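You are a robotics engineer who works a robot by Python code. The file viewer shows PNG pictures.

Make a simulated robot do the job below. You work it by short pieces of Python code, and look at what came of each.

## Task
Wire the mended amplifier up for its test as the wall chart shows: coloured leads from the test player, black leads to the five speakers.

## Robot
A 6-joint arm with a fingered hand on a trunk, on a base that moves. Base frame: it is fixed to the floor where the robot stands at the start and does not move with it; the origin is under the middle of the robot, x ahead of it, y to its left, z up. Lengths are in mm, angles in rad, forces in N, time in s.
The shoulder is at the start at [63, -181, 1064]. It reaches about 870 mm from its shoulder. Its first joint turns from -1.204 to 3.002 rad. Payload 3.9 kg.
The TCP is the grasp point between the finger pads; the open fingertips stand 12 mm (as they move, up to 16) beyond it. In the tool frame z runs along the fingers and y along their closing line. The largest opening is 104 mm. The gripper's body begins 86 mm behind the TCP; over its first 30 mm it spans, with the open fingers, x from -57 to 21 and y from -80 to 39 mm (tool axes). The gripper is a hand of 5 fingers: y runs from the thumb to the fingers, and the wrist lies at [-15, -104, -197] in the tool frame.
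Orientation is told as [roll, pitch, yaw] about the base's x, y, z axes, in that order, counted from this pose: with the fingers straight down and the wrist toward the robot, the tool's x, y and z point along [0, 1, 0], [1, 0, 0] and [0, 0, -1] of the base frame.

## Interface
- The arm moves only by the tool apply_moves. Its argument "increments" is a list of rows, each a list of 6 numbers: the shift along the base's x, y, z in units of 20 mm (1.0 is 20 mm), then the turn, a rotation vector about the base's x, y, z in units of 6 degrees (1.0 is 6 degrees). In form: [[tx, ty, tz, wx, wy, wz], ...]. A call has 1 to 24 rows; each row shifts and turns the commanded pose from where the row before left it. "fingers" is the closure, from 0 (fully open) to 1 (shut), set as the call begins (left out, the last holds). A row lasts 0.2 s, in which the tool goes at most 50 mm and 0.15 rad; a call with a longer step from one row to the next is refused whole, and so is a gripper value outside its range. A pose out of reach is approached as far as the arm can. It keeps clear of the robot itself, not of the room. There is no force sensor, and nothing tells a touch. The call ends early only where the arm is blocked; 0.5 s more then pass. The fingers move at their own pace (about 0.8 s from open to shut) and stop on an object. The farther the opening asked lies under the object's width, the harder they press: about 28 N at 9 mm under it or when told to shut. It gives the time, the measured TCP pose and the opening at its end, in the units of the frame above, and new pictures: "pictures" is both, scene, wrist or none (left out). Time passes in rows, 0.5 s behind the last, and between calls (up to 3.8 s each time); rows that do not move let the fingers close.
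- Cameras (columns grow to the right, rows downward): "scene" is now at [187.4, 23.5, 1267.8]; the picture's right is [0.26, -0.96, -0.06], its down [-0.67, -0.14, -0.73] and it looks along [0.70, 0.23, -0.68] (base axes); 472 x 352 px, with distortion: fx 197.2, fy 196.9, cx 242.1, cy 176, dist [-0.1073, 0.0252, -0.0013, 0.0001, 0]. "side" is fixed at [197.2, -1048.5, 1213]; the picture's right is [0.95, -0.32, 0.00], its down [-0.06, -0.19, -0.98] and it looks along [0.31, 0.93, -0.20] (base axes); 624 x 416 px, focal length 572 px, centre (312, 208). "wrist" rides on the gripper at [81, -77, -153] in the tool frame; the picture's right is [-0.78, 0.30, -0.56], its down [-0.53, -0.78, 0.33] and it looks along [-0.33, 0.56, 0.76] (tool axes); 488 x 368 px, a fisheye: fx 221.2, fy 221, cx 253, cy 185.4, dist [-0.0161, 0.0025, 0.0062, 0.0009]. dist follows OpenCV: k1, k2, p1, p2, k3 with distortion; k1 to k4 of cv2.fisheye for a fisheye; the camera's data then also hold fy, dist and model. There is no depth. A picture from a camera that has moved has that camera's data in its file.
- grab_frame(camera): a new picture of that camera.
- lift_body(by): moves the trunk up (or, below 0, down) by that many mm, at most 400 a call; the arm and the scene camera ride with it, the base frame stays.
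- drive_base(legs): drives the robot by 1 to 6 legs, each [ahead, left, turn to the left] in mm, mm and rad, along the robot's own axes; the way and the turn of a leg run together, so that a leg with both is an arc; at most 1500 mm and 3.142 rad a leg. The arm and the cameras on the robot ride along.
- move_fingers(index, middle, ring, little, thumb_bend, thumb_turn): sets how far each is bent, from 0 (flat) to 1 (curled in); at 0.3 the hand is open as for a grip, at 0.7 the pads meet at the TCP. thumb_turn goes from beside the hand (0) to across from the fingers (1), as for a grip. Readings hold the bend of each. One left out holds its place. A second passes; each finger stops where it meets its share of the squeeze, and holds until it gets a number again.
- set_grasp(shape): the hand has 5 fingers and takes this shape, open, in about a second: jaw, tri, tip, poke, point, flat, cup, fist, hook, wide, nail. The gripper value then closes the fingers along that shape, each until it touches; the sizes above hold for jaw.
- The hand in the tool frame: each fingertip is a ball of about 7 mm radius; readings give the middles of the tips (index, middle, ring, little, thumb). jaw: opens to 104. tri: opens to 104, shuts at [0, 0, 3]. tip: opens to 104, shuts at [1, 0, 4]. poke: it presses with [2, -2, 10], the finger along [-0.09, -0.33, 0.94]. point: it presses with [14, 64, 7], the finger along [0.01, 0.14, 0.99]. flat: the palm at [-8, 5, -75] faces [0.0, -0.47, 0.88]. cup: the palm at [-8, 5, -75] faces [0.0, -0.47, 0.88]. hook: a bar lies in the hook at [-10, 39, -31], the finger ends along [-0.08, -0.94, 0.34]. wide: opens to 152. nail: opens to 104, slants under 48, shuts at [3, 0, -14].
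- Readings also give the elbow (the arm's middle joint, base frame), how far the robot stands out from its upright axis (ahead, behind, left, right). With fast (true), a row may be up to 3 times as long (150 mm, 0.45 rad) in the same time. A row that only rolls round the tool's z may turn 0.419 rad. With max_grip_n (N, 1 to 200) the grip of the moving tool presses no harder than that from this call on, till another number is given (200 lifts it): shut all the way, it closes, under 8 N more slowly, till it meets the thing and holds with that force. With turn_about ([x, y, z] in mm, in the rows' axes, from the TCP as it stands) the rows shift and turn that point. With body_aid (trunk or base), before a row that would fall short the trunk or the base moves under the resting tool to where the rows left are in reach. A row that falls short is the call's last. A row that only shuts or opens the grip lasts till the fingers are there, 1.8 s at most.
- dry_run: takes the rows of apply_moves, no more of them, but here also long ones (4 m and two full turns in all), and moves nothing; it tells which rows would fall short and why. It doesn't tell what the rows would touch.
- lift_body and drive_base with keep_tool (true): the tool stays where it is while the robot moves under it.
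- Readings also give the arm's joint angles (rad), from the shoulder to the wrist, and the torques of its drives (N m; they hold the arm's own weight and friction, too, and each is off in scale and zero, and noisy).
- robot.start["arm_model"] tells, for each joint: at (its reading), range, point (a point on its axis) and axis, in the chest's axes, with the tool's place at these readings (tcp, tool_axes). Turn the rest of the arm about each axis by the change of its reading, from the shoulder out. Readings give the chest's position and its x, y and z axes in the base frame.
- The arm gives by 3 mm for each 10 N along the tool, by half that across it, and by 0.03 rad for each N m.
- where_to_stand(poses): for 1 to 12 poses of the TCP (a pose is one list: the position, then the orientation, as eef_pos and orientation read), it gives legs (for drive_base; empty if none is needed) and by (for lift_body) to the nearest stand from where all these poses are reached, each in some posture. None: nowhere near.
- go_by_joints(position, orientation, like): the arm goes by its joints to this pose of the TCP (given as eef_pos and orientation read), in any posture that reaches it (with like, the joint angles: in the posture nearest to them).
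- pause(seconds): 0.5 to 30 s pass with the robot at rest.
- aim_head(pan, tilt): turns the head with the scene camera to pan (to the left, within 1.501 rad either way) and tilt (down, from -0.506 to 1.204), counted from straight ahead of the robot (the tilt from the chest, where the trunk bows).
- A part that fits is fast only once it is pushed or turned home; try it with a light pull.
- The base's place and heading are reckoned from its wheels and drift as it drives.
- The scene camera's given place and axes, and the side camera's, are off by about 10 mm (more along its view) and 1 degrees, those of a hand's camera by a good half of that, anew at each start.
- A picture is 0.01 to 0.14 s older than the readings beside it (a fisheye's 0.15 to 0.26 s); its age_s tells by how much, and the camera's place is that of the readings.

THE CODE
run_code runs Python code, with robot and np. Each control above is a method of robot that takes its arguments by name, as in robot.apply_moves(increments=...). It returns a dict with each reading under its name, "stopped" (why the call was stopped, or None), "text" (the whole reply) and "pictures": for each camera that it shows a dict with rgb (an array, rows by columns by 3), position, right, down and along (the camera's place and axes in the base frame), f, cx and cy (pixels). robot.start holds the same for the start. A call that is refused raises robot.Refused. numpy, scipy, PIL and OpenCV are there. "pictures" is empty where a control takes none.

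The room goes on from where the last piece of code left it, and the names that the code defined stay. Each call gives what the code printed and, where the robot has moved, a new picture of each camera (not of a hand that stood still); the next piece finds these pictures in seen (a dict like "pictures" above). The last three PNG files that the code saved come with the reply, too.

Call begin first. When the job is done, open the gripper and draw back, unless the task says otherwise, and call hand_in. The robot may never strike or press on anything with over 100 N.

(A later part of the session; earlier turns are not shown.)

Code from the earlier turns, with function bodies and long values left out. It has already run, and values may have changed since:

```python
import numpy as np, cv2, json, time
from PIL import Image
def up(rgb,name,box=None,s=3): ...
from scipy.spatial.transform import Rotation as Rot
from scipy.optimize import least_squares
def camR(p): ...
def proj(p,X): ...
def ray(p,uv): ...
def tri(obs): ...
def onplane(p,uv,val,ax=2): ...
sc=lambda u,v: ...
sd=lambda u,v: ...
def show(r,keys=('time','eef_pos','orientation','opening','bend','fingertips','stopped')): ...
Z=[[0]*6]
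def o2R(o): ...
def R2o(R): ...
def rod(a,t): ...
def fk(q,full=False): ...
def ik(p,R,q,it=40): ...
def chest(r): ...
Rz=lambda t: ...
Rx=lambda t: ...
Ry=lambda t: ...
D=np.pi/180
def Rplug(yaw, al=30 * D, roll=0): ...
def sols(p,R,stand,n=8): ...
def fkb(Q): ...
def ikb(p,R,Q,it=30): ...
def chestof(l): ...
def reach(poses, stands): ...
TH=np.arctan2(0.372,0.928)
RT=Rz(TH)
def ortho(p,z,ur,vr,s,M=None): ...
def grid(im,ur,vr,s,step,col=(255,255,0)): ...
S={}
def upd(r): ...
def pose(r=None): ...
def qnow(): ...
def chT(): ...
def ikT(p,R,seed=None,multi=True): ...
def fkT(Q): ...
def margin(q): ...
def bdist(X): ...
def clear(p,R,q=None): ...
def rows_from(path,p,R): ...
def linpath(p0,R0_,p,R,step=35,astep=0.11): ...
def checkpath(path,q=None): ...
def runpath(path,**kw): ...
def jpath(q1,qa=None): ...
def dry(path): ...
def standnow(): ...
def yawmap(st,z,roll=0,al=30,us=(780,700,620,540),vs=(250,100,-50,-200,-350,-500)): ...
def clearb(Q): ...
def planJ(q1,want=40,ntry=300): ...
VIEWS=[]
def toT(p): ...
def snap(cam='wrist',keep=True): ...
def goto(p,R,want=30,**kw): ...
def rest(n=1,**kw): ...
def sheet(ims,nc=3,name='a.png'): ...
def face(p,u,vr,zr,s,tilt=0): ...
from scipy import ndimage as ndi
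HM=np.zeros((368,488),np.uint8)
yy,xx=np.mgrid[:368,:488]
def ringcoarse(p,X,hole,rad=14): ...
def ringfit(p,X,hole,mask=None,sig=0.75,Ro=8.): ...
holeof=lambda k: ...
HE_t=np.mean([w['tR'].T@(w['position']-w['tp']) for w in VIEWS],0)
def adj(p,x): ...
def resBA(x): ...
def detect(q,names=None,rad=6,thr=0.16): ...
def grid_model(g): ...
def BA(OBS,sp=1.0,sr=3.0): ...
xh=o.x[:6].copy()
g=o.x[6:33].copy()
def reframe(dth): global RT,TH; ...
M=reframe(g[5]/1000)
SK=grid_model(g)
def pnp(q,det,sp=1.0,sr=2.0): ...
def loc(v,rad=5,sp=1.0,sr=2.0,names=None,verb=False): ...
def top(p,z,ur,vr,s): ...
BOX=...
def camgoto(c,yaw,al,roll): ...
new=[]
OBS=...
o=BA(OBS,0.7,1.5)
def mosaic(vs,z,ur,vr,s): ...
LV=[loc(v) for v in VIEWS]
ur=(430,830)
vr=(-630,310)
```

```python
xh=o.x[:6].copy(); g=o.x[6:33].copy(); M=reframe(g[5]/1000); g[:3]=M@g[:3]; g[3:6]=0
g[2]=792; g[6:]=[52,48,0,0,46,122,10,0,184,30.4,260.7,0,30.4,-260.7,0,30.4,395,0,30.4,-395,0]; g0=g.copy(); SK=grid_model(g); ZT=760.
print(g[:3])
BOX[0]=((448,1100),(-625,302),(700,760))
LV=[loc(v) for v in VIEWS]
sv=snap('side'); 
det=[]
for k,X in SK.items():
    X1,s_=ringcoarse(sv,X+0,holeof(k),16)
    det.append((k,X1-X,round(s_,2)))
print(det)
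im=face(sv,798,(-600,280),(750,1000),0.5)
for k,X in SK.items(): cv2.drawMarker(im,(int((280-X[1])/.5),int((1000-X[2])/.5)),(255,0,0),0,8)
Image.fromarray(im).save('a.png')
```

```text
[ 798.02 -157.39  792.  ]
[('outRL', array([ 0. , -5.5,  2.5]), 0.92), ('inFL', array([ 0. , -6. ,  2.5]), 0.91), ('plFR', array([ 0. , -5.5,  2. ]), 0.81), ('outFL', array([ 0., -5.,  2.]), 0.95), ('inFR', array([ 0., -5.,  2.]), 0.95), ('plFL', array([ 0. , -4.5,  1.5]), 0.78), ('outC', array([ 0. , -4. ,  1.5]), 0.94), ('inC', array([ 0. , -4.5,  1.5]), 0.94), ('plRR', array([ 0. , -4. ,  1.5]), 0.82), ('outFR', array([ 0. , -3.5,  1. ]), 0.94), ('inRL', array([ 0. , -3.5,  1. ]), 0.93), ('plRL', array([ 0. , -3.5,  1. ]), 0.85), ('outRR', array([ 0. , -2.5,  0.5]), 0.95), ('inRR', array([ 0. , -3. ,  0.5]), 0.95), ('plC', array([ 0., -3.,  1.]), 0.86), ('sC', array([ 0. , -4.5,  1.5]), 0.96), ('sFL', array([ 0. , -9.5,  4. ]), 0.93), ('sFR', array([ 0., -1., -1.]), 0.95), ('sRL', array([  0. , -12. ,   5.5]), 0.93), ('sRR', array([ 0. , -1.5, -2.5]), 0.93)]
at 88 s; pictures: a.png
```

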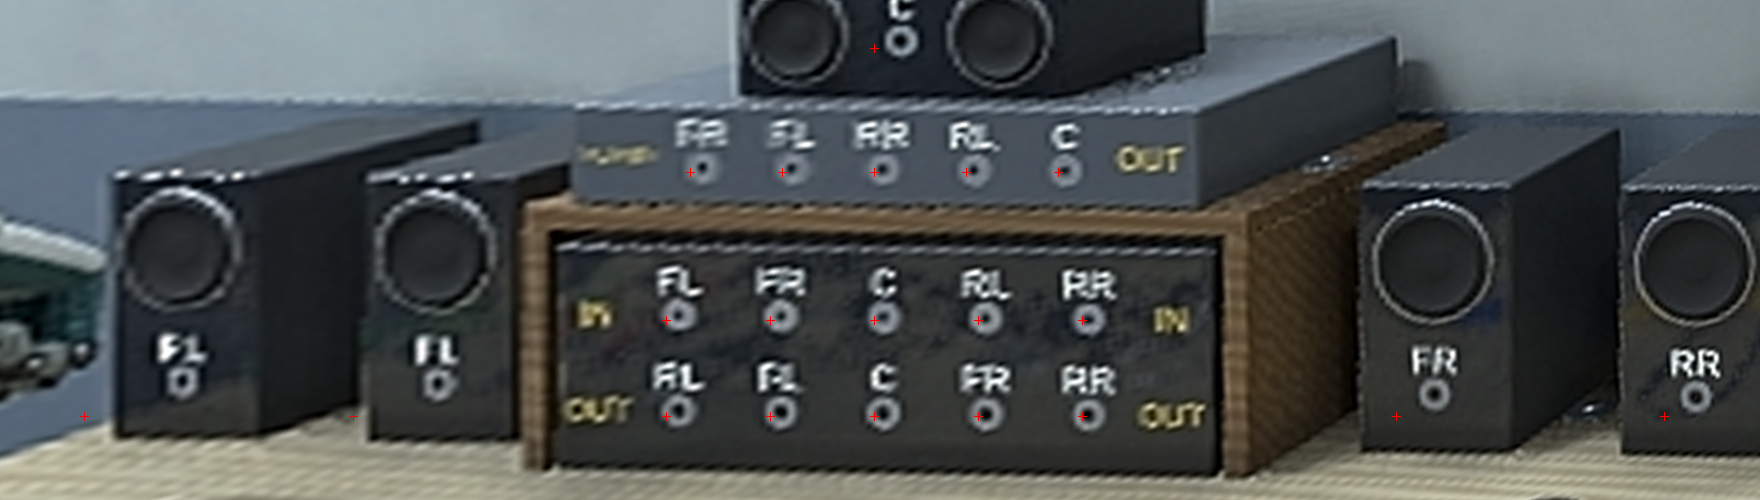

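```python
det=[]
for k,X in SK.items():
    X1,s_=ringcoarse(sv,X+0,holeof(k),16); f=ringfit(sv,X1,holeof(k),sig=0.55)
    if f: det.append((k,f[0],f[1],f[3]))
SIDE,x,e=pnp(sv,det,20,30); print(len(det),x,e,SIDE['position'])
print(np.array([proj(SIDE,SK[d[0]])[0]-d[1] for d in det]).T)
SIDE_BG=sv['rgb'].copy()
def side():
    s=robot.grab_frame(camera='side'); q=dict(SIDE); q['rgb']=s['pictures']['side']['rgb']; return q
PD={'K':dict(rp=3.15,lp=30,rb=6.5,lb=28,rr=3.2,lr=12,tp=2.5),'C':dict(rp=1.75,lp=14,rb=5.,lb=26,rr=2.8,lr=11,tp=2.)}
def axis(yaw,pit): return np.array([np.cos(yaw)*np.cos(pit),np.sin(yaw)*np.cos(pit),np.sin(pit)])
class Patch:
    def __init__(s,p,o,a,d,mask=None,pad=4,smin=None,ss=3,sig=None,bg=None,w=1.):
        s.p=p; s.ss=ss; s.sig=sig or (0.72 if p['cam']=='wrist' else 0.5); s.w=w
        smin=-d['lb']-d['lr']*0.6 if smin is None else smin
        e=proj(p,[o+a*d['lp'],o+a*smin]); s.mmpx=np.linalg.norm(o-p['position'])/p['f']; m=d['rb']/s.mmpx+pad+3; H,W=p['rgb'].shape[:2]
        x0,y0=np.maximum(np.floor(e.min(0)-m).astype(int),0); x1,y1=np.minimum(np.ceil(e.max(0)+m).astype(int),[W,H]); s.box=(x0,y0,x1,y1); s.h,s.wd=y1-y0,x1-x0
        gy,gx=np.mgrid[0:s.h*ss,0:s.wd*ss]; uv=np.stack([x0+(gx+.5)/ss-.5,y0+(gy+.5)/ss-.5],-1); s.d=ray(p,uv.reshape(-1,2))
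        b,s0,cot=s.geo(o,a); b=s.pool(b); s0=s.pool(s0); pm=pad*s.mmpx
        s.use=(((np.abs(b)<d['rb']+pm)&(s0<pm+3)&(s0>smin))|((np.abs(b)<d['rp']+pm)&(s0>0)&(s0<d['lp']+pm)))
        if mask is not None: s.use&=~mask[y0:y1,x0:x1]
        s.I=p['rgb'][y0:y1,x0:x1].astype(float)[s.use]; B=b[s.use]/10; Sx=s0[s.use]/30
        s.bg=[np.ones_like(B),B,Sx,Sx*Sx,B*Sx]
        s.bgi=None if bg is None else bg[y0:y1,x0:x1].astype(float)[s.use]
    def pool(s,a): return a.reshape(s.h,s.ss,s.wd,s.ss).mean((1,3))
    def geo(s,o,a):
        w=s.p['position']-o; ad=s.d@a; n=np.cross(s.d,a); sn=np.linalg.norm(n,axis=1); b=(n@w)/sn
        s0=((w@a)-ad*(s.d@w))/sn**2
        return b,s0,ad/sn
    def basis(s,o,a,d):
        b,s0,cot=s.geo(o,a); eps=s.mmpx/s.ss*1.2; ab=np.abs(b); cl=lambda x:np.clip(x/eps+.5,0,1)
        def cyl(r,s1,s2):
            h=np.sqrt(np.maximum(r*r-b*b,0))*np.abs(cot); return cl(r-ab)*cl(np.minimum(s2-s0+h,s0+h-s1))
        ds=np.maximum(s0-(d['lp']-d['tp']),0)/np.sqrt(1+(cot*d['rp']/d['tp'])**2)*d['rp']/d['tp']
        pin=cl(d['rp']-np.hypot(b,ds))*(s0>-3); body=cyl(d['rb'],-d['lb'],0); rel=cyl(d['rr']+0.05*(s0+d['lb']+5),-d['lb']-d['lr'],-d['lb'])
        if cot.mean()>0: body=body*(1-rel); pin=pin*(1-body)
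        else: pin=pin*cl(s0+np.sqrt(np.maximum(d['rp']**2-b*b,0))*np.abs(cot)); body=body*(1-pin); rel=rel*(1-body)
        bl=lambda x,sg=s.sig:s.pool(ndi.gaussian_filter(x.reshape(s.h*s.ss,-1),sg*s.ss*.92,mode='nearest'))[s.use]
        tb=np.clip(b/d['rb'],-1,1); tp=np.clip(b/d['rp'],-1,1); sp=np.clip(s0/d['lp'],0,1); al=pin+body+rel
        F=[body,rel,pin,pin*sp]
        if s.mmpx<1.6: F+=[body*tb,body*tb**2,pin*tp,pin*tp**2,pin*sp*(1-tp**2)]
        F=[bl(f) for f in F]; nb=1-bl(al)
        return np.stack(F+[nb*g for g in s.bg]+[nb*bl(al,4/s.mmpx)],1),nb
    def res(s,o,a,d):
        A,nb=s.basis(o,a,d); out=[]
        for c in range(3):
            Ac=A if s.bgi is None else np.c_[A,nb*s.bgi[:,c]/100]
            k=np.linalg.solve(Ac.T@Ac+1e-3*np.eye(Ac.shape[1]),Ac.T@s.I[:,c]); out.append(Ac@k-s.I[:,c])
        s.model=np.stack(out,1)+s.I
        return np.concatenate(out)*s.w/10
    def pic(s,k=6):
        x0,y0,x1,y1=s.box; I=s.p['rgb'][y0:y1,x0:x1].copy(); Mo=I//3; Mo[s.use]=np.clip(s.model,0,255)
        return cv2.resize(np.hstack([I,Mo]),None,fx=k,fy=k,interpolation=cv2.INTER_CUBIC)
def lsq(f,x0,steps,**kw):
    steps=np.array(steps,float); x0=np.array(x0,float)
    def jac(z):
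        f0=f(x0+z*steps); return np.stack([(f(x0+(z+e)*steps)-f0) for e in np.eye(len(z))],1)
    o=least_squares(lambda z:f(x0+z*steps),np.zeros(len(x0))+1e-9,jac=jac,loss='soft_l1',f_scale=1.5,max_nfev=kw.get('n',25),x_scale=1.,xtol=1e-3,ftol=1e-4,method='dogbox' if 0 else 'trf') if 0 else None
    z=np.zeros(len(x0)); lam=1e-3; rho=lambda r:np.sum(np.sqrt(1+(r/1.5)**2)); r=f(x0); c=rho(r)
    for it in range(kw.get('n',12)):
        J=np.stack([(f(x0+(z+e)*steps)-r) for e in np.eye(len(z))],1); w=1/np.sqrt(1+(r/1.5)**2); H=J.T@(J*w[:,None]); g=J.T@(w*r); imp=False
        for k in range(5):
            dz=-np.linalg.solve(H+lam*np.diag(np.diag(H))+1e-9*np.eye(len(z)),g); rn=f(x0+(z+dz)*steps); cn=rho(rn)
            if cn<c: z+=dz; r=rn; c=cn; lam/=5; imp=True; break
            lam=max(lam*10,1e-2)
        if not imp or np.abs(dz).max()<0.15: break
    return x0+z*steps,r,np.sqrt(np.diag(np.linalg.inv(H+1e-9*np.eye(len(z)))))*steps
def fitdims(ids,o,yaw,kind):
    d=dict(PD[kind]); x=np.r_[o,yaw,0,d['rp'],d['lp'],d['rb'],d['lb']]
    mk=lambda x:(x[:3],axis(x[3],x[4]),dict(d,rp=x[5],lp=x[6],rb=x[7],lb=x[8]))
    for rep in range(2):
        ps=[Patch(LV[i],*mk(x),mask=HM>0) for i in ids]
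        x,r,sd=lsq(lambda x:np.concatenate([p.res(*mk(x)) for p in ps]),x,[.1,.1,.1,.003,.003,.05,.1,.05,.1])
    print(x,x[3:5]/D,'rms',r.std(),'sd',sd); return ps
t=time.time()
ps=fitdims([9,10,4,5,8],np.array([636,-106.,766.5]),52*D,'K')+fitdims([11,12,13,5],np.array([654,-332.,765]),15*D,'C')
print(time.time()-t); sheet([p.pic(4) for p in ps],3)
```

```text
20 [ 19.47  -5.02   0.54  -4.73 -16.2   -3.43] 0.06913600384706846 [ -212.08 -1054.08  1217.81]
[[-0.   -0.03  0.   -0.02 -0.04  0.13 -0.02 -0.1   0.09 -0.07  0.01 -0.01 -0.01 -0.03 -0.02 -0.01 -0.08  0.31  0.11 -0.03]
 [ 0.04  0.09  0.01 -0.01  0.02 -0.   -0.   -0.07  0.04 -0.04  0.02 -0.    0.01  0.02 -0.    0.02 -0.07  0.02 -0.03 -0.06]]
[ 633.43 -103.67  768.53    0.89   -0.08    2.28   28.77    5.91   24.92] [51.13 -4.48] rms 1.2827235736396128 sd [0.01 0.01 0.03 0.   0.   0.01 0.06 0.01 0.03]
[ 652.88 -330.3   764.61    0.27   -0.      2.1    13.49    4.85   25.38] [15.55 -0.27] rms 1.020277770132415 sd [0.03 0.02 0.04 0.   0.   0.03 0.08 0.02 0.06]
32.05356454849243
at 88 s; pictures: none, as the robot has not moved
```

```python
sheet([p.pic(4) for p in ps],3,'c.png'); import os; print(os.listdir('.'), os.cpu_count())
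```

```text
['now.json', '.link', '.new', 'a.png', '.mark', 'c.png', '.shown', 'printed.txt', 'pics', 'b.png'] 2
at 88 s; pictures: none, as the robot has not moved
```

View /workdir/runs/start0/c.png

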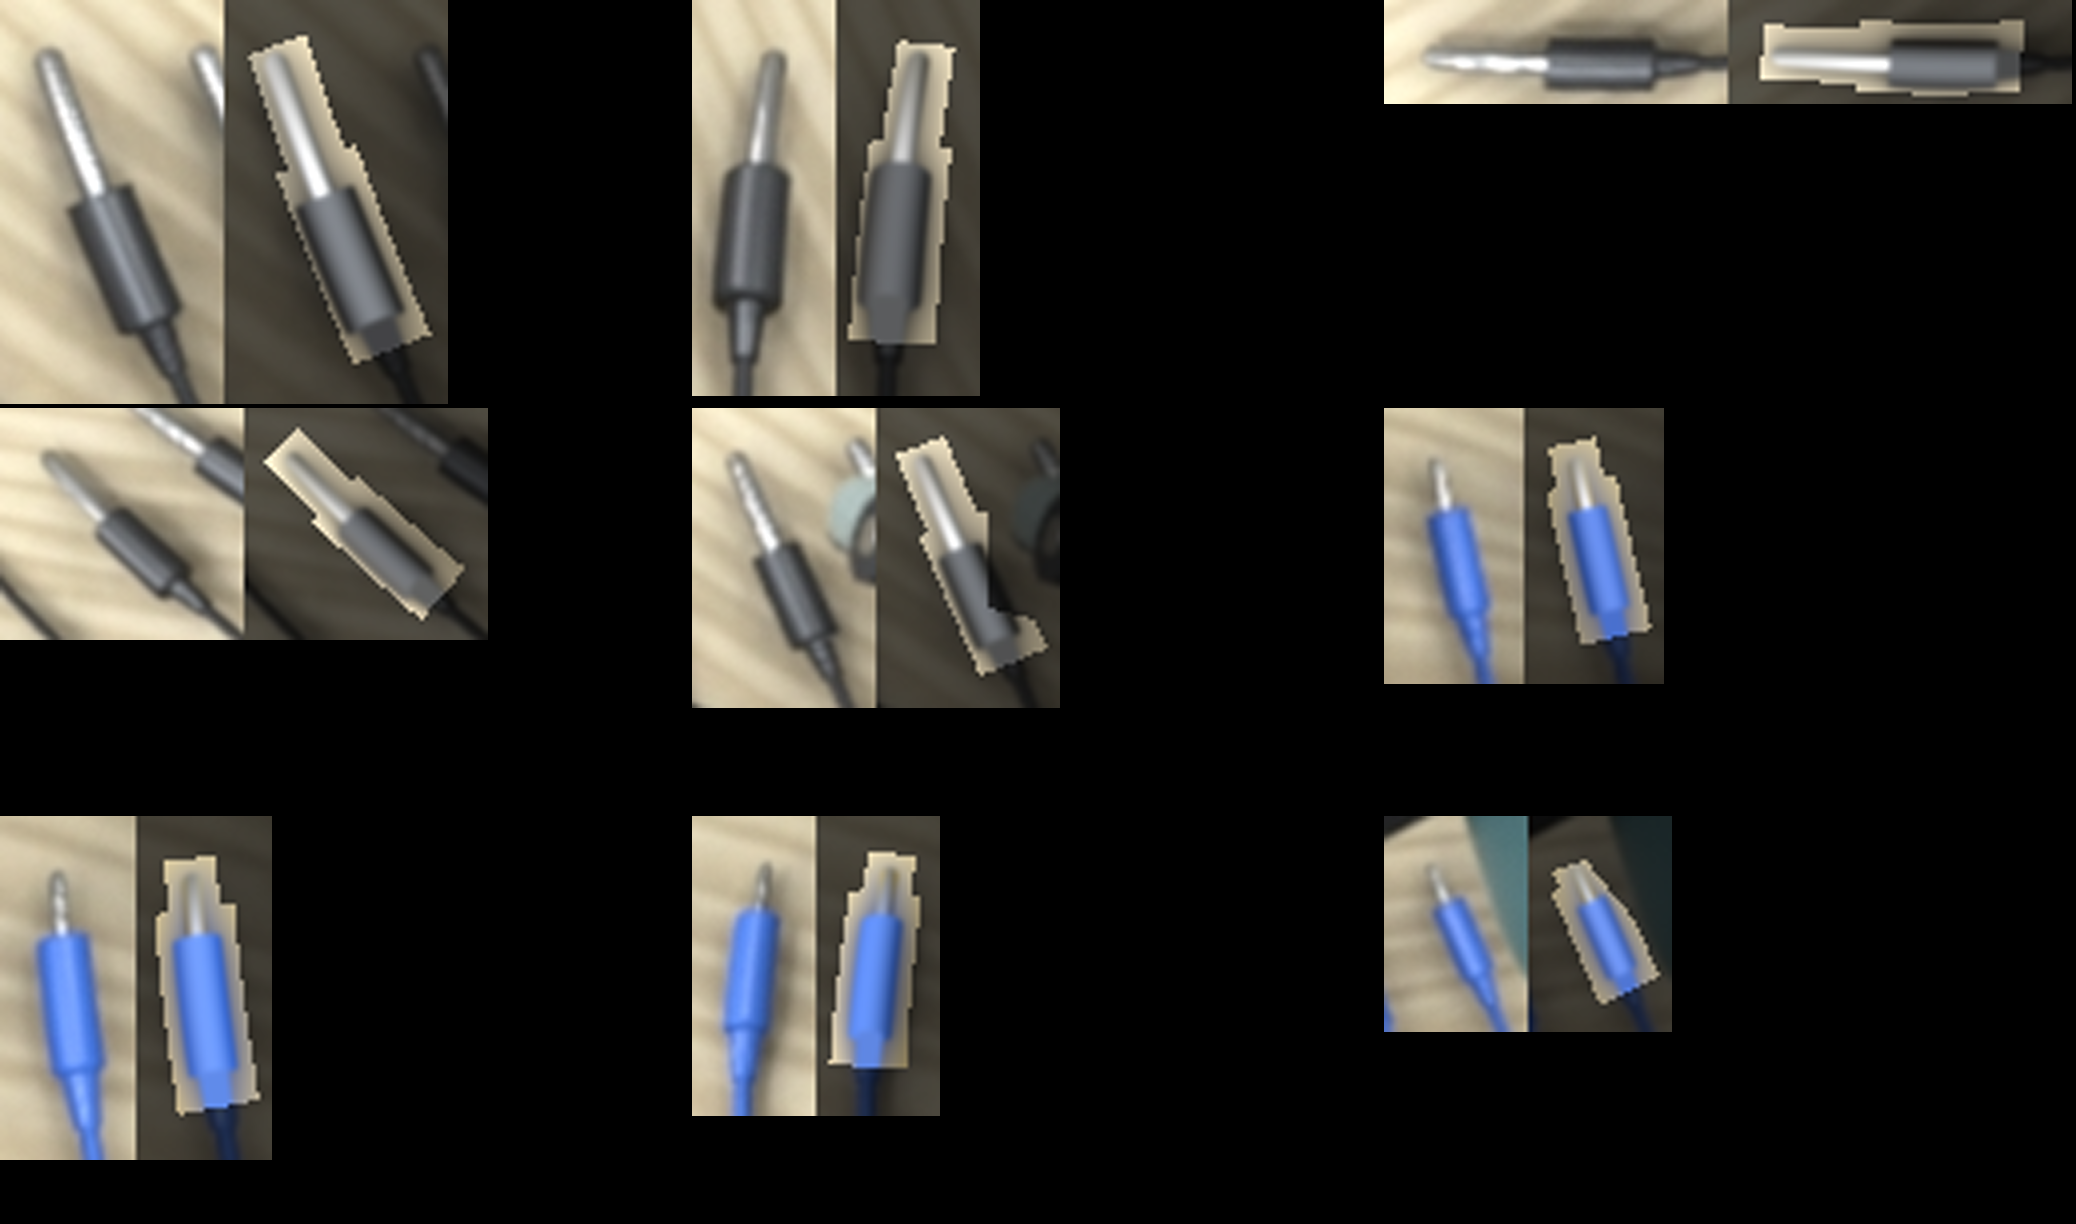

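```python
PD={'K':dict(rp=3.0,lp=29.6,rb=6.,lb=25.5,rr=3.0,lr=12,tp=2.8),'C':dict(rp=1.75,lp=13.7,rb=4.9,lb=25.6,rr=2.8,lr=11,tp=2.)}
def sheet(ims,nc=3,name='a.png'):
    h=max(i.shape[0] for i in ims);w=max(i.shape[1] for i in ims); nr=-(-len(ims)//nc); o=np.zeros((nr*(h+4),min(nc,len(ims))*(w+4),3),np.uint8)
    for k,i in enumerate(ims): y=k//nc*(h+4);x=k%nc*(w+4); o[y:y+i.shape[0],x:x+i.shape[1]]=i
    if max(o.shape)>1980: s=1980/max(o.shape); o=cv2.resize(o,None,fx=s,fy=s,interpolation=cv2.INTER_AREA)
    Image.fromarray(o).save(name)
# true camera in tool frame
HE_t=np.mean([w['tR'].T@(w['position']-w['tp']) for w in VIEWS if w['cam']=='wrist'],0); HE_R=Rot.from_matrix([w['tR'].T@camR(w).T for w in VIEWS if w['cam']=='wrist']).mean().as_matrix()
CT=HE_t+HE_R@xh[:3]; CR=HE_R@Rot.from_rotvec(xh[3:]/1000).as_matrix(); print(HE_t,CT)
def toolof(q):
    R=camR(q).T@CR.T; return q['position']-R@CT,R
G=np.array([0.8,-0.6,3.5]); AL=30*D
def zoom(q,X,w=45,k=6,marks=(),lines=()):
    c=proj(q,X)[0]; M=np.array([[k,0,w*k-c[0]*k],[0,k,w*k-c[1]*k]]); im=cv2.warpAffine(q['rgb'],M,(2*w*k,2*w*k),flags=cv2.INTER_CUBIC)
    f=lambda Y:tuple(int(round(t)) for t in (proj(q,Y)[0]-c)*k+w*k)
    for Y in marks: cv2.drawMarker(im,f(Y),(255,0,0),0,9)
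    for A,B in lines: cv2.line(im,f(A),f(B),(0,255,0),1)
    return im
def fingermask(q,extra=1.5):
    p,R=toolof(q); m=np.zeros((368,488),np.uint8); T=q['tips']
    def cap(A,B,r):
        for t in np.linspace(0,1,8):
            X=p+R@(A+(B-A)*t); c=proj(q,X)[0]; cv2.circle(m,(int(round(c[0])),int(round(c[1]))),int(round(221*(r+extra)/np.linalg.norm(X-q['position']))),1,-1)
    cap(T[0],T[0]+[1,14,-15],7.5); cap(T[0]+[1,14,-15],T[0]+[3,28,-38],8.5); cap(T[4],T[4]+[0,-12,-19],8); cap(T[4]+[0,-12,-19],T[4]+[0,-20,-55],10)
    cv2.fillPoly(m,[np.array([(280,215),(283,170),(295,142),(325,124),(355,128),(400,160),(455,200),(488,200),(488,368),(385,368),(388,318),(345,265),(290,284),(268,262),(280,235)])],1)
    m[np.hypot(xx-253,yy-185.4)>238]=1
    return m>0
def fitflat(qs,o,yaw,kind,verb=True):
    d=PD[kind]; x=np.r_[o[0],o[1],ZT+d['rb'],yaw,0]; mk=lambda x:(x[:3],axis(x[3],x[4]),d)
    for pad in (7,4):
        ps=[Patch(q,*mk(x),mask=fingermask(q),pad=pad,ss=2) for q in qs]
        x,r,sd=lsq(lambda x:np.r_[np.concatenate([p.res(*mk(x)) for p in ps]),(x[2]-ZT-d['rb'])*40,x[4]*800],x,[.15,.15,.1,.004,.004],n=8)
    if verb: print('flat',x[:3],x[3:]/D,'rms',r.std().round(2))
    return x,ps
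def grasp_pose(o,yaw,h,sg=-15,al=None,roll=0):
    R=Rplug(yaw,AL if al is None else al,roll); c=np.array([o[0],o[1],0])+sg*axis(yaw,0); c[2]=h
    return c-R@G,R
x,ps=fitflat([LV[14]],[690,34],54*D,'K')
p,R=grasp_pose(x,x[3],767.5+35); print(ikT(p,R)); r=goto(p,R,fingers=0.76); rest(2)
q=loc(snap(),verb=True); x,ps=fitflat([q],x,x[3],'K'); tp,tR=toolof(q)
sheet([zoom(q,tp,60,6,[tp+tR@t for t in q['tips']]),ps[0].pic()],2); show(S)
```

```text
[  81.05  -76.07 -151.79] [  77.07  -76.81 -144.96]
flat [688.46  35.44 766.  ] [51.3   0.02] rms 1.27
[-0.2   0.2   1.68 -0.34 -0.82  1.55]
loc 17 19 [-0.4  -2.07 -0.9  -1.95 -0.16  0.87] 0.09
flat [687.27  36.05 765.96] [51.7  -0.02] rms 1.28
{'time': 91.0, 'eef_pos': [615.9, 283.6, 804.7], 'orientation': [0.522, 0.005, -0.27], 'opening': 26.1, 'bend': [0.6, 0.93, 0.95, 0.96, 0.61, 1.0], 'fingertips': [[-0.5, 18.3, 4.7], [-7.8, -3.9, -47.2], [-25.1, -7.0, -55.2], [-37.3, -8.2, -62.4], [0.7, -20.8, 2.6]], 'stopped': None}
at 91 s; pictures: scene, wrist, side, a.png
```

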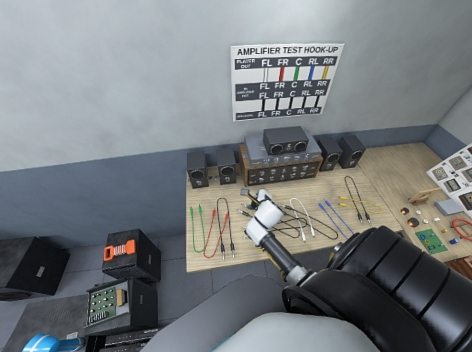

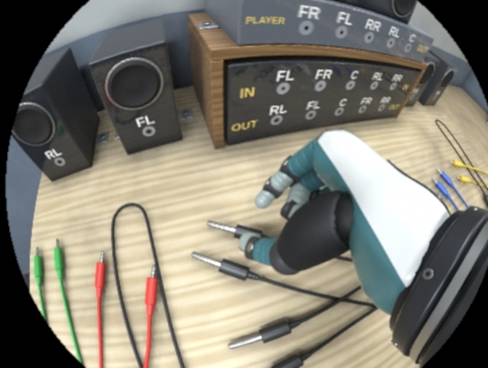

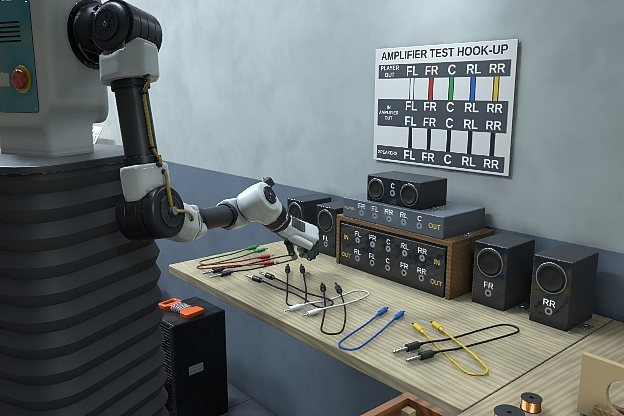

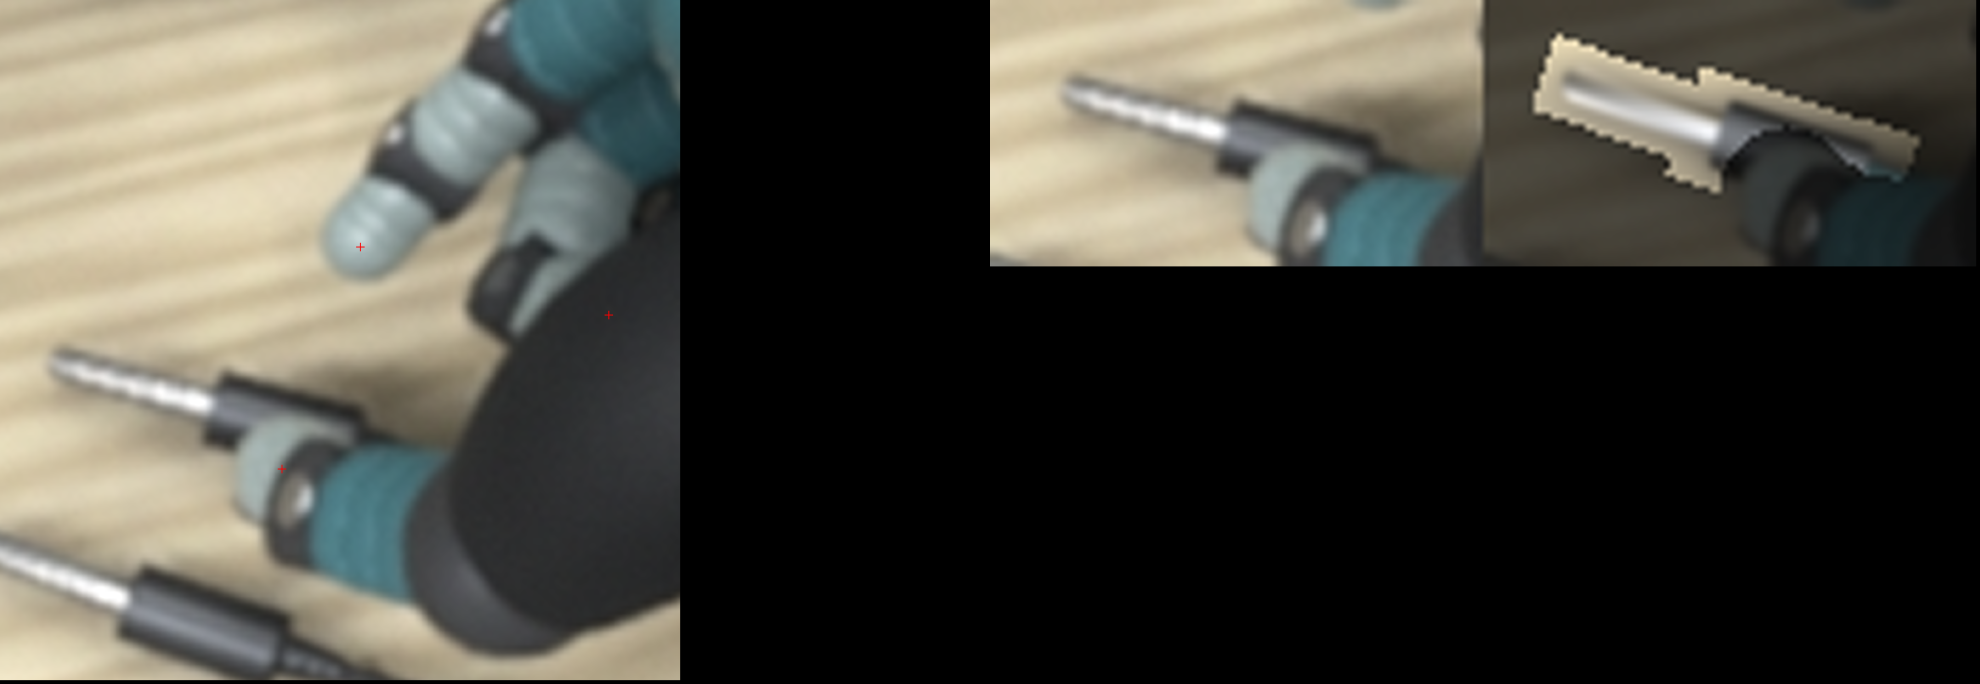

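```python
EST={}
def look(verb=False,**kw):
    q=loc(snap(),verb=verb,**kw); EST['p'],EST['R']=toolof(q); EST['q']=q; return q
def rel(p,R=None,step=10,astep=0.06,hold=1,**kw):
    R=EST['R'] if R is None else R; p=np.array(p,float)
    rows=rows_from(linpath(EST['p'],EST['R'],p,R,step,astep),EST['p'],EST['R'])+Z*hold
    for i in range(0,len(rows),24):
        r=upd(robot.apply_moves(increments=rows[i:i+24],**kw))
        if r['stopped']: print('STOPPED',r['stopped']); break
    EST['p'],EST['R']=p,R; return r
def err(p,R): return np.r_[EST['p']-p,Rot.from_matrix(EST['R']@R.T).as_rotvec()/D]
EST['p'],EST['R']=toolof(q)
p,R=grasp_pose(x,x[3],768.); print(clear(p,R))
rel(p,R); q=look(True); print(err(p,R)); x1,ps=fitflat([q],x,x[3],'K'); tp,tR=toolof(q)
sheet([zoom(q,tp,50,6,[tp+tR@t for t in q['tips']]),zoom(side(),tp,37,8)],2); show(S)
```

```text
(15.6, 9)
loc 18 17 [-1.87 -1.93 -0.83 -3.34  0.69 -0.57] 0.11
[ 0.15 -0.4   2.99  0.09 -0.15 -0.1 ]
flat [687.61  36.62 765.97] [57.79  3.17] rms 1.24
{'time': 92.2, 'eef_pos': [615.1, 283.8, 772.1], 'orientation': [0.53, -0.002, -0.268], 'opening': 26.5, 'bend': [0.6, 0.93, 0.95, 0.96, 0.6, 1.0], 'fingertips': [[-0.5, 18.3, 4.7], [-7.8, -3.9, -47.2], [-25.1, -7.0, -55.2], [-37.3, -8.2, -62.4], [-0.2, -20.1, 3.2]], 'stopped': None}
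at 92 s; pictures: scene, wrist, side, a.png
```

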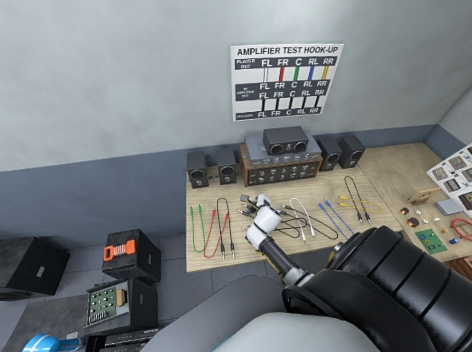

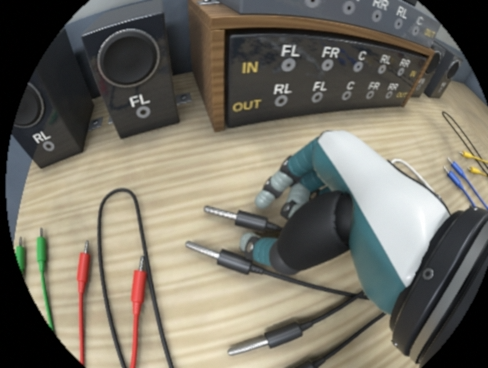

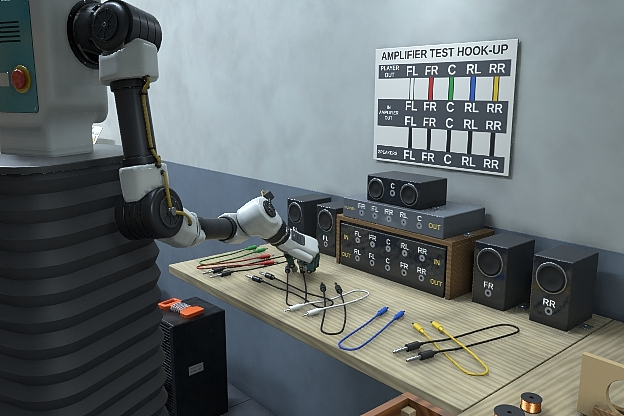

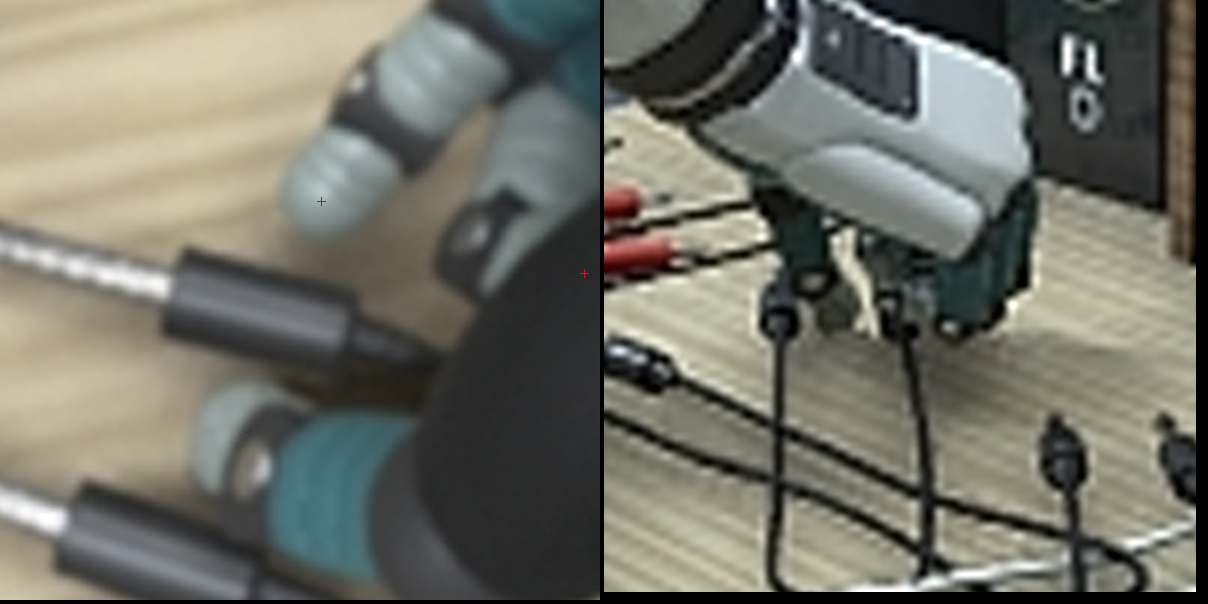

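```python
def outline(x,kind):
    d=PD[kind]; a=axis(x[3],x[4]); n=np.cross(a,[0,0,1.]); o=x[:3]
    return [(o+a*d['lp'],o-a*d['lb']),(o+n*d['rb'],o-n*d['rb']),(o-a*d['lb']+n*d['rb'],o-a*d['lb']-n*d['rb'])]
q2=look(True); print(err(p,R),q2['age_s']); print([ (d[0],round(d[2],2)) for d in q2['det']])
x2,ps=fitflat([q2],x,x[3],'K')
sheet([zoom(q,x[:3],50,6,lines=outline(x,'K')),zoom(q2,x[:3],50,6,lines=outline(x,'K')),ps[0].pic(4)],3)
print(S['joint torques'])
```

```text
loc 19 17 [-1.86 -1.89 -0.82 -3.21  0.66 -0.6 ] 0.11
[ 0.15 -0.4   2.97  0.09 -0.16 -0.1 ] 0.232
[('outRL', np.float64(0.06)), ('inFL', np.float64(0.06)), ('outFL', np.float64(0.08)), ('inFR', np.float64(0.06)), ('outC', np.float64(0.07)), ('inC', np.float64(0.05)), ('plRR', np.float64(0.06)), ('outFR', np.float64(0.05)), ('inRL', np.float64(0.05)), ('plRL', np.float64(0.06)), ('outRR', np.float64(0.05)), ('inRR', np.float64(0.06)), ('plC', np.float64(0.14)), ('sFL', np.float64(0.05)), ('sFR', np.float64(0.04)), ('sRL', np.float64(0.07)), ('sRR', np.float64(0.03))]
flat [687.63  36.62 765.91] [57.9   3.35] rms 1.34
[4.93, 3.38, -0.11, 5.75, -0.79, 0.27, -0.19]
at 92 s; pictures: a.png
```

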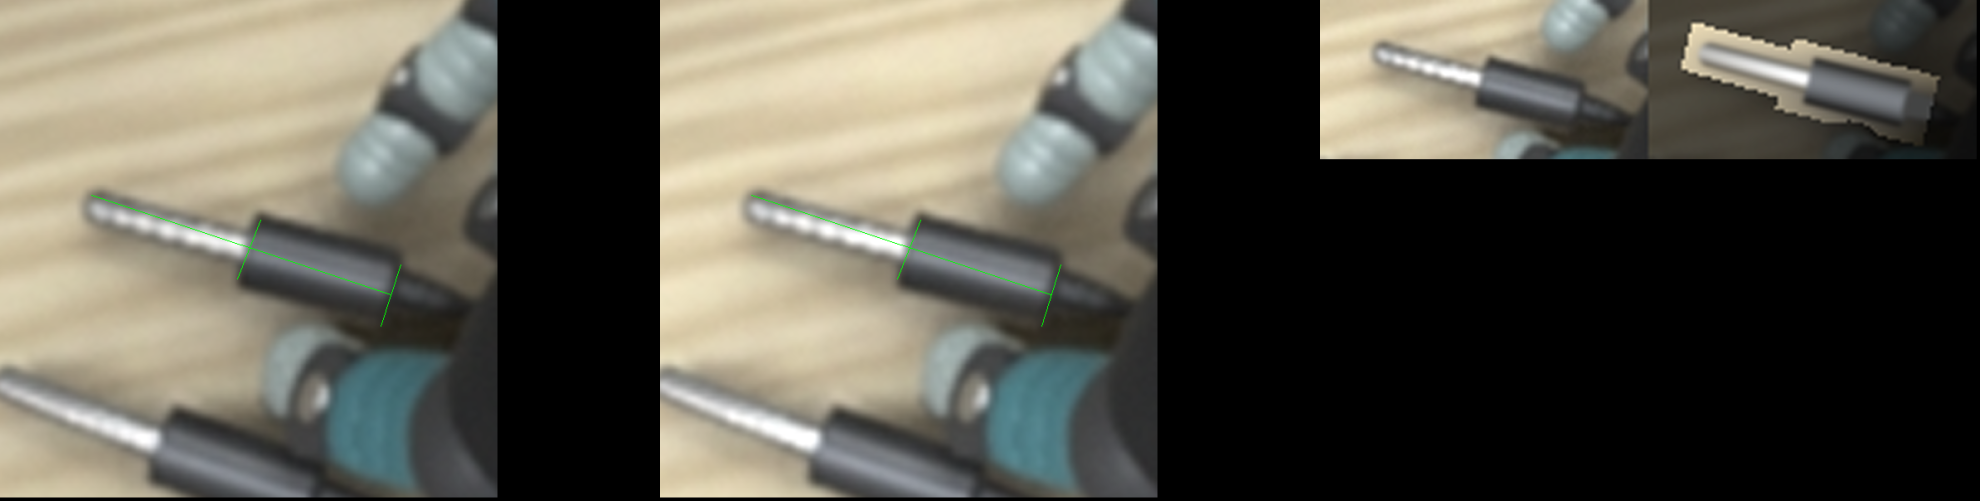

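```python
p0=EST['p'].copy(); cum=0
for dz in (3,3,3,-3,-3,-3):
    upd(robot.apply_moves(increments=[[0,0,dz/20,0,0,0]]+Z)); cum+=dz; q=look(); print(cum,EST['p']-p0,err(p,R)[3:],q['dx'],S['joint torques'],S['fingertips'][0],S['fingertips'][3])
```

```text
3 [-0.36  0.67 -0.39] [ 0.2  -0.09 -0.12] [-1.06 -0.94  0.11 -1.53 -1.32 -0.51] [6.14, 3.88, -0.14, 7.13, -1.2, 0.42, -0.11] [-0.5, 18.3, 4.7] [-37.3, -8.2, -62.4]
6 [-0.51  0.81  2.8 ] [ 0.11 -0.06 -0.15] [-1.01  0.47 -0.52 -2.08  1.36 -0.97] [6.03, 3.83, -0.11, 7.16, -1.09, 0.4, -0.14] [-0.5, 18.3, 4.7] [-37.3, -8.2, -62.4]
9 [0.89 0.68 3.95] [ 0.12 -0.06 -0.18] [-0.77  0.99  0.74 -1.99  0.18 -1.45] [5.44, 3.77, -0.17, 7.56, -1.12, 0.4, -0.14] [-0.5, 18.3, 4.7] [-37.3, -8.2, -62.4]
6 [0.94 0.18 3.47] [ 0.09 -0.1  -0.17] [-0.57 -1.53 -0.75 -2.12 -0.63  0.56] [5.37, 3.12, -0.17, 7.46, -1.26, 0.53, -0.07] [-0.5, 18.3, 4.7] [-37.3, -8.2, -62.4]
3 [0.99 0.25 1.88] [ 0.12 -0.11 -0.13] [-1.61 -0.53 -0.8  -1.69 -0.77 -1.77] [6.23, 3.12, -0.16, 7.18, -1.25, 0.54, -0.06] [-0.5, 18.3, 4.7] [-37.3, -8.2, -62.4]
0 [ 1.24  0.38 -0.25] [ 0.11 -0.14 -0.14] [-0.84 -1.33 -0.6  -2.91  1.54 -2.45] [5.15, 3.38, -0.15, 5.8, -0.79, 0.29, -0.2] [-0.5, 18.3, 4.7] [-37.3, -8.2, -62.4]
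at 96 s; pictures: scene, wrist, side
```

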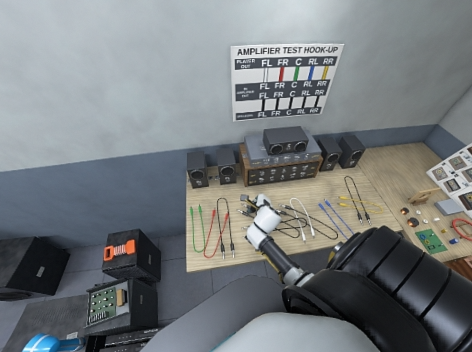

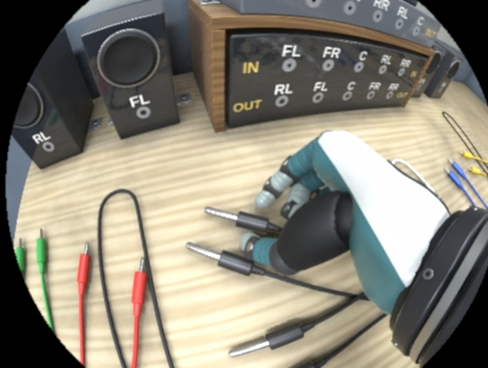

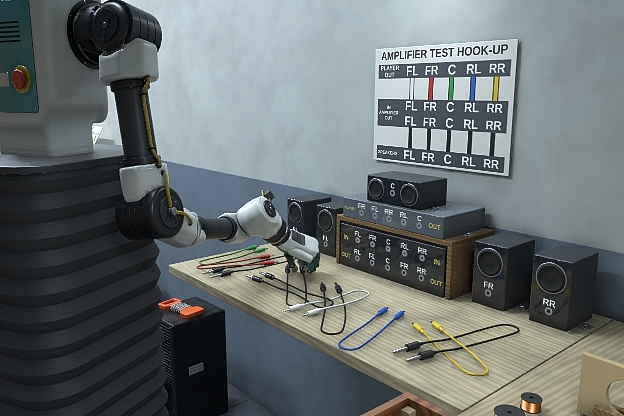

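```python
rel(EST['p']+[0,0,30])
for al in (30,20):
    p,R=grasp_pose([740,-30],52*D,776,0,al*D); r=goto(p+[0,0,15],R); rest(); look(); rel(p,R); look()
    for k in range(9):
        hh=(EST['p']+EST['R']@G)[2]; print(al,k,round(hh,1),S['joint torques'][:5],S['fingertips'][0],S['fingertips'][4])
        if k==0: t0=S['joint torques'][3]
        if S['joint torques'][3]<t0-1.3: break
        upd(robot.apply_moves(increments=[[0,0,-1.5/20,0,0,0]])); look()
    globals()['z%d'%al]=zoom(side(),EST['p'],30,10)
    rel(EST['p']+[0,0,15])
sheet([z30,z20])
```

```text
30 0 778.5 [7.09, 5.94, -0.11, 7.28, -1.23] [-0.5, 18.3, 4.7] [-0.7, -20.9, 2.7]
30 1 776.4 [7.94, 6.09, -0.11, 7.02, -1.17] [-0.5, 18.3, 4.7] [-0.7, -20.9, 2.7]
30 2 774.7 [8.12, 5.93, -0.12, 6.79, -1.23] [-0.5, 18.3, 4.7] [-0.7, -20.9, 2.7]
30 3 773.1 [8.12, 6.0, -0.13, 6.84, -1.23] [-0.5, 18.3, 4.7] [-0.7, -20.9, 2.7]
30 4 771.9 [7.53, 5.96, -0.16, 6.59, -0.95] [-0.5, 18.3, 4.7] [-0.7, -20.9, 2.7]
30 5 770.5 [7.41, 5.53, -0.11, 5.85, -1.05] [-0.5, 18.3, 4.7] [-0.7, -20.9, 2.7]
20 0 776.6 [9.08, 5.47, -0.11, 6.99, -1.33] [-0.5, 18.3, 4.7] [-0.2, -20.8, 3.1]
20 1 774.5 [9.35, 5.65, -0.13, 6.94, -1.15] [-0.5, 18.3, 4.7] [-0.2, -20.8, 3.1]
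20 2 774.8 [9.19, 5.46, -0.09, 6.97, -1.33] [-0.5, 18.3, 4.7] [-0.2, -20.8, 3.1]
20 3 771.9 [8.26, 6.26, -0.09, 7.24, -1.2] [-0.5, 18.3, 4.7] [-0.2, -20.8, 3.1]
20 4 770.5 [8.28, 5.42, -0.16, 7.2, -1.31] [-0.5, 18.3, 4.7] [-0.2, -20.8, 3.1]
20 5 770.2 [8.32, 5.68, -0.09, 6.75, -0.98] [-0.5, 18.3, 4.7] [-0.2, -20.8, 3.1]
20 6 769.9 [7.38, 5.36, -0.15, 6.09, -0.77] [-0.5, 18.3, 4.7] [0.4, -20.3, 3.6]
20 7 770.4 [6.93, 4.15, -0.13, 4.75, -0.7] [-0.5, 18.3, 4.7] [0.4, -20.6, 2.8]
at 111 s; pictures: scene, wrist, side, a.png
```

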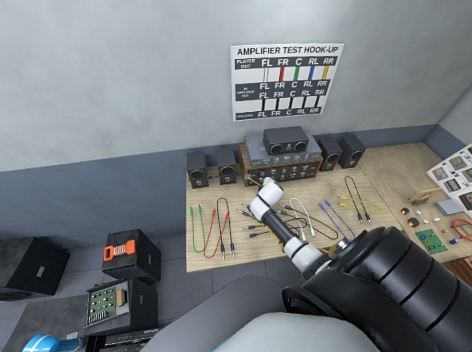

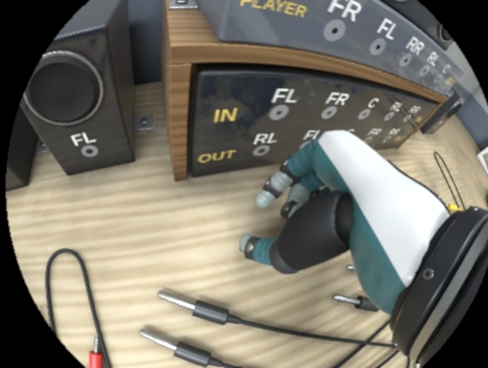

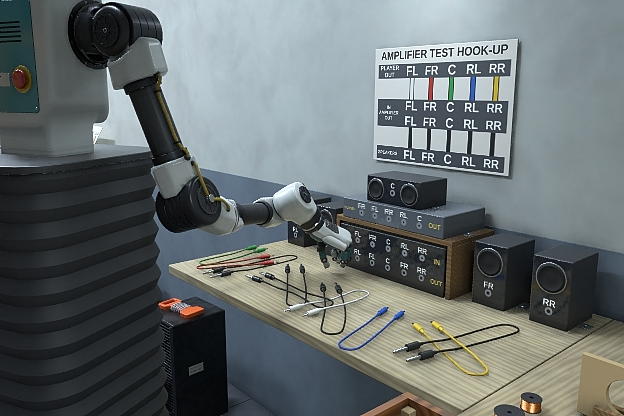

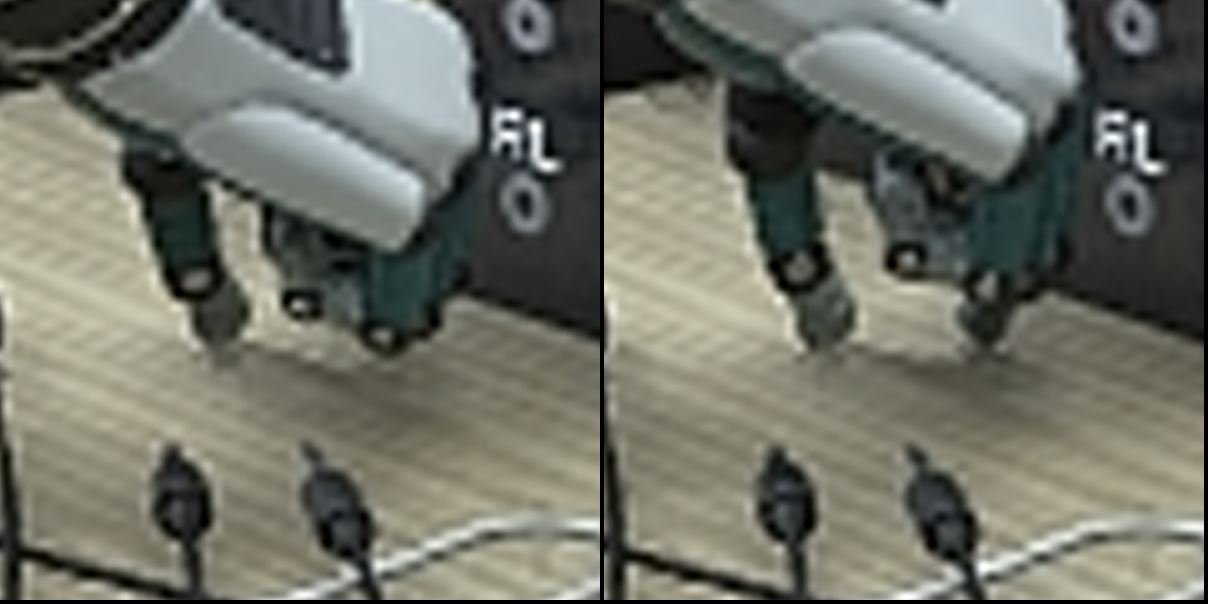

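```python
HG=770.4
x,ps=fitflat([EST['q']],x1,x1[3],'K')
p,R=grasp_pose(x,x[3],HG); rel(EST['p']+[0,0,15]); goto(p+[0,0,25],R); rest(); q=look()
rel(p+[0,0,5],R); q=look(); x,ps=fitflat([q],x,x[3],'K'); p,R=grasp_pose(x,x[3],HG); rel(p,R); q=look(); print(err(p,R),S['joint torques'])
ims=[zoom(q,EST['p'],50,5)]
rest(4,fingers=1.0,max_grip_n=15); q=look(); show(S); print(err(p,R),S['joint torques']); ims.append(zoom(q,EST['p'],50,5))
rel(EST['p']+[0,0,24],step=8); q=look(); show(S); ims.append(zoom(q,EST['p'],50,5)); sheet(ims)
```

```text
flat [686.6   36.82 765.94] [53.15 -0.47] rms 1.44
flat [687.54  36.57 765.96] [56.98  1.39] rms 1.19
[-1.16  0.98  1.31  0.16 -0.18 -1.62] [4.47, 4.18, -0.15, 6.36, -1.0, 0.3, -0.24]
{'time': 116.7, 'eef_pos': [617.0, 284.6, 772.6], 'orientation': [0.528, -0.003, -0.18], 'opening': 7.1, 'bend': [0.68, 0.98, 1.0, 1.0, 0.67, 1.0], 'fingertips': [[0.9, 8.4, 3.9], [-7.7, -4.6, -54.3], [-24.6, -7.1, -61.5], [-36.3, -7.0, -67.7], [1.2, -12.8, 3.0]], 'stopped': None}
[-0.79 -0.27  0.08  0.06 -0.18 -0.3 ] [4.83, 3.64, -0.15, 6.31, -1.07, 0.28, -0.15]
{'time': 117.7, 'eef_pos': [616.6, 285.4, 794.9], 'orientation': [0.524, -0.003, -0.173], 'opening': 6.0, 'bend': [0.67, 1.0, 1.0, 1.0, 0.67, 1.0], 'fingertips': [[1.1, 9.4, 3.8], [-7.9, -1.2, -59.1], [-24.8, -4.1, -66.5], [-37.5, -4.6, -71.0], [0.6, -12.4, 2.8]], 'stopped': None}
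at 118 s; pictures: scene, wrist, side, a.png
```

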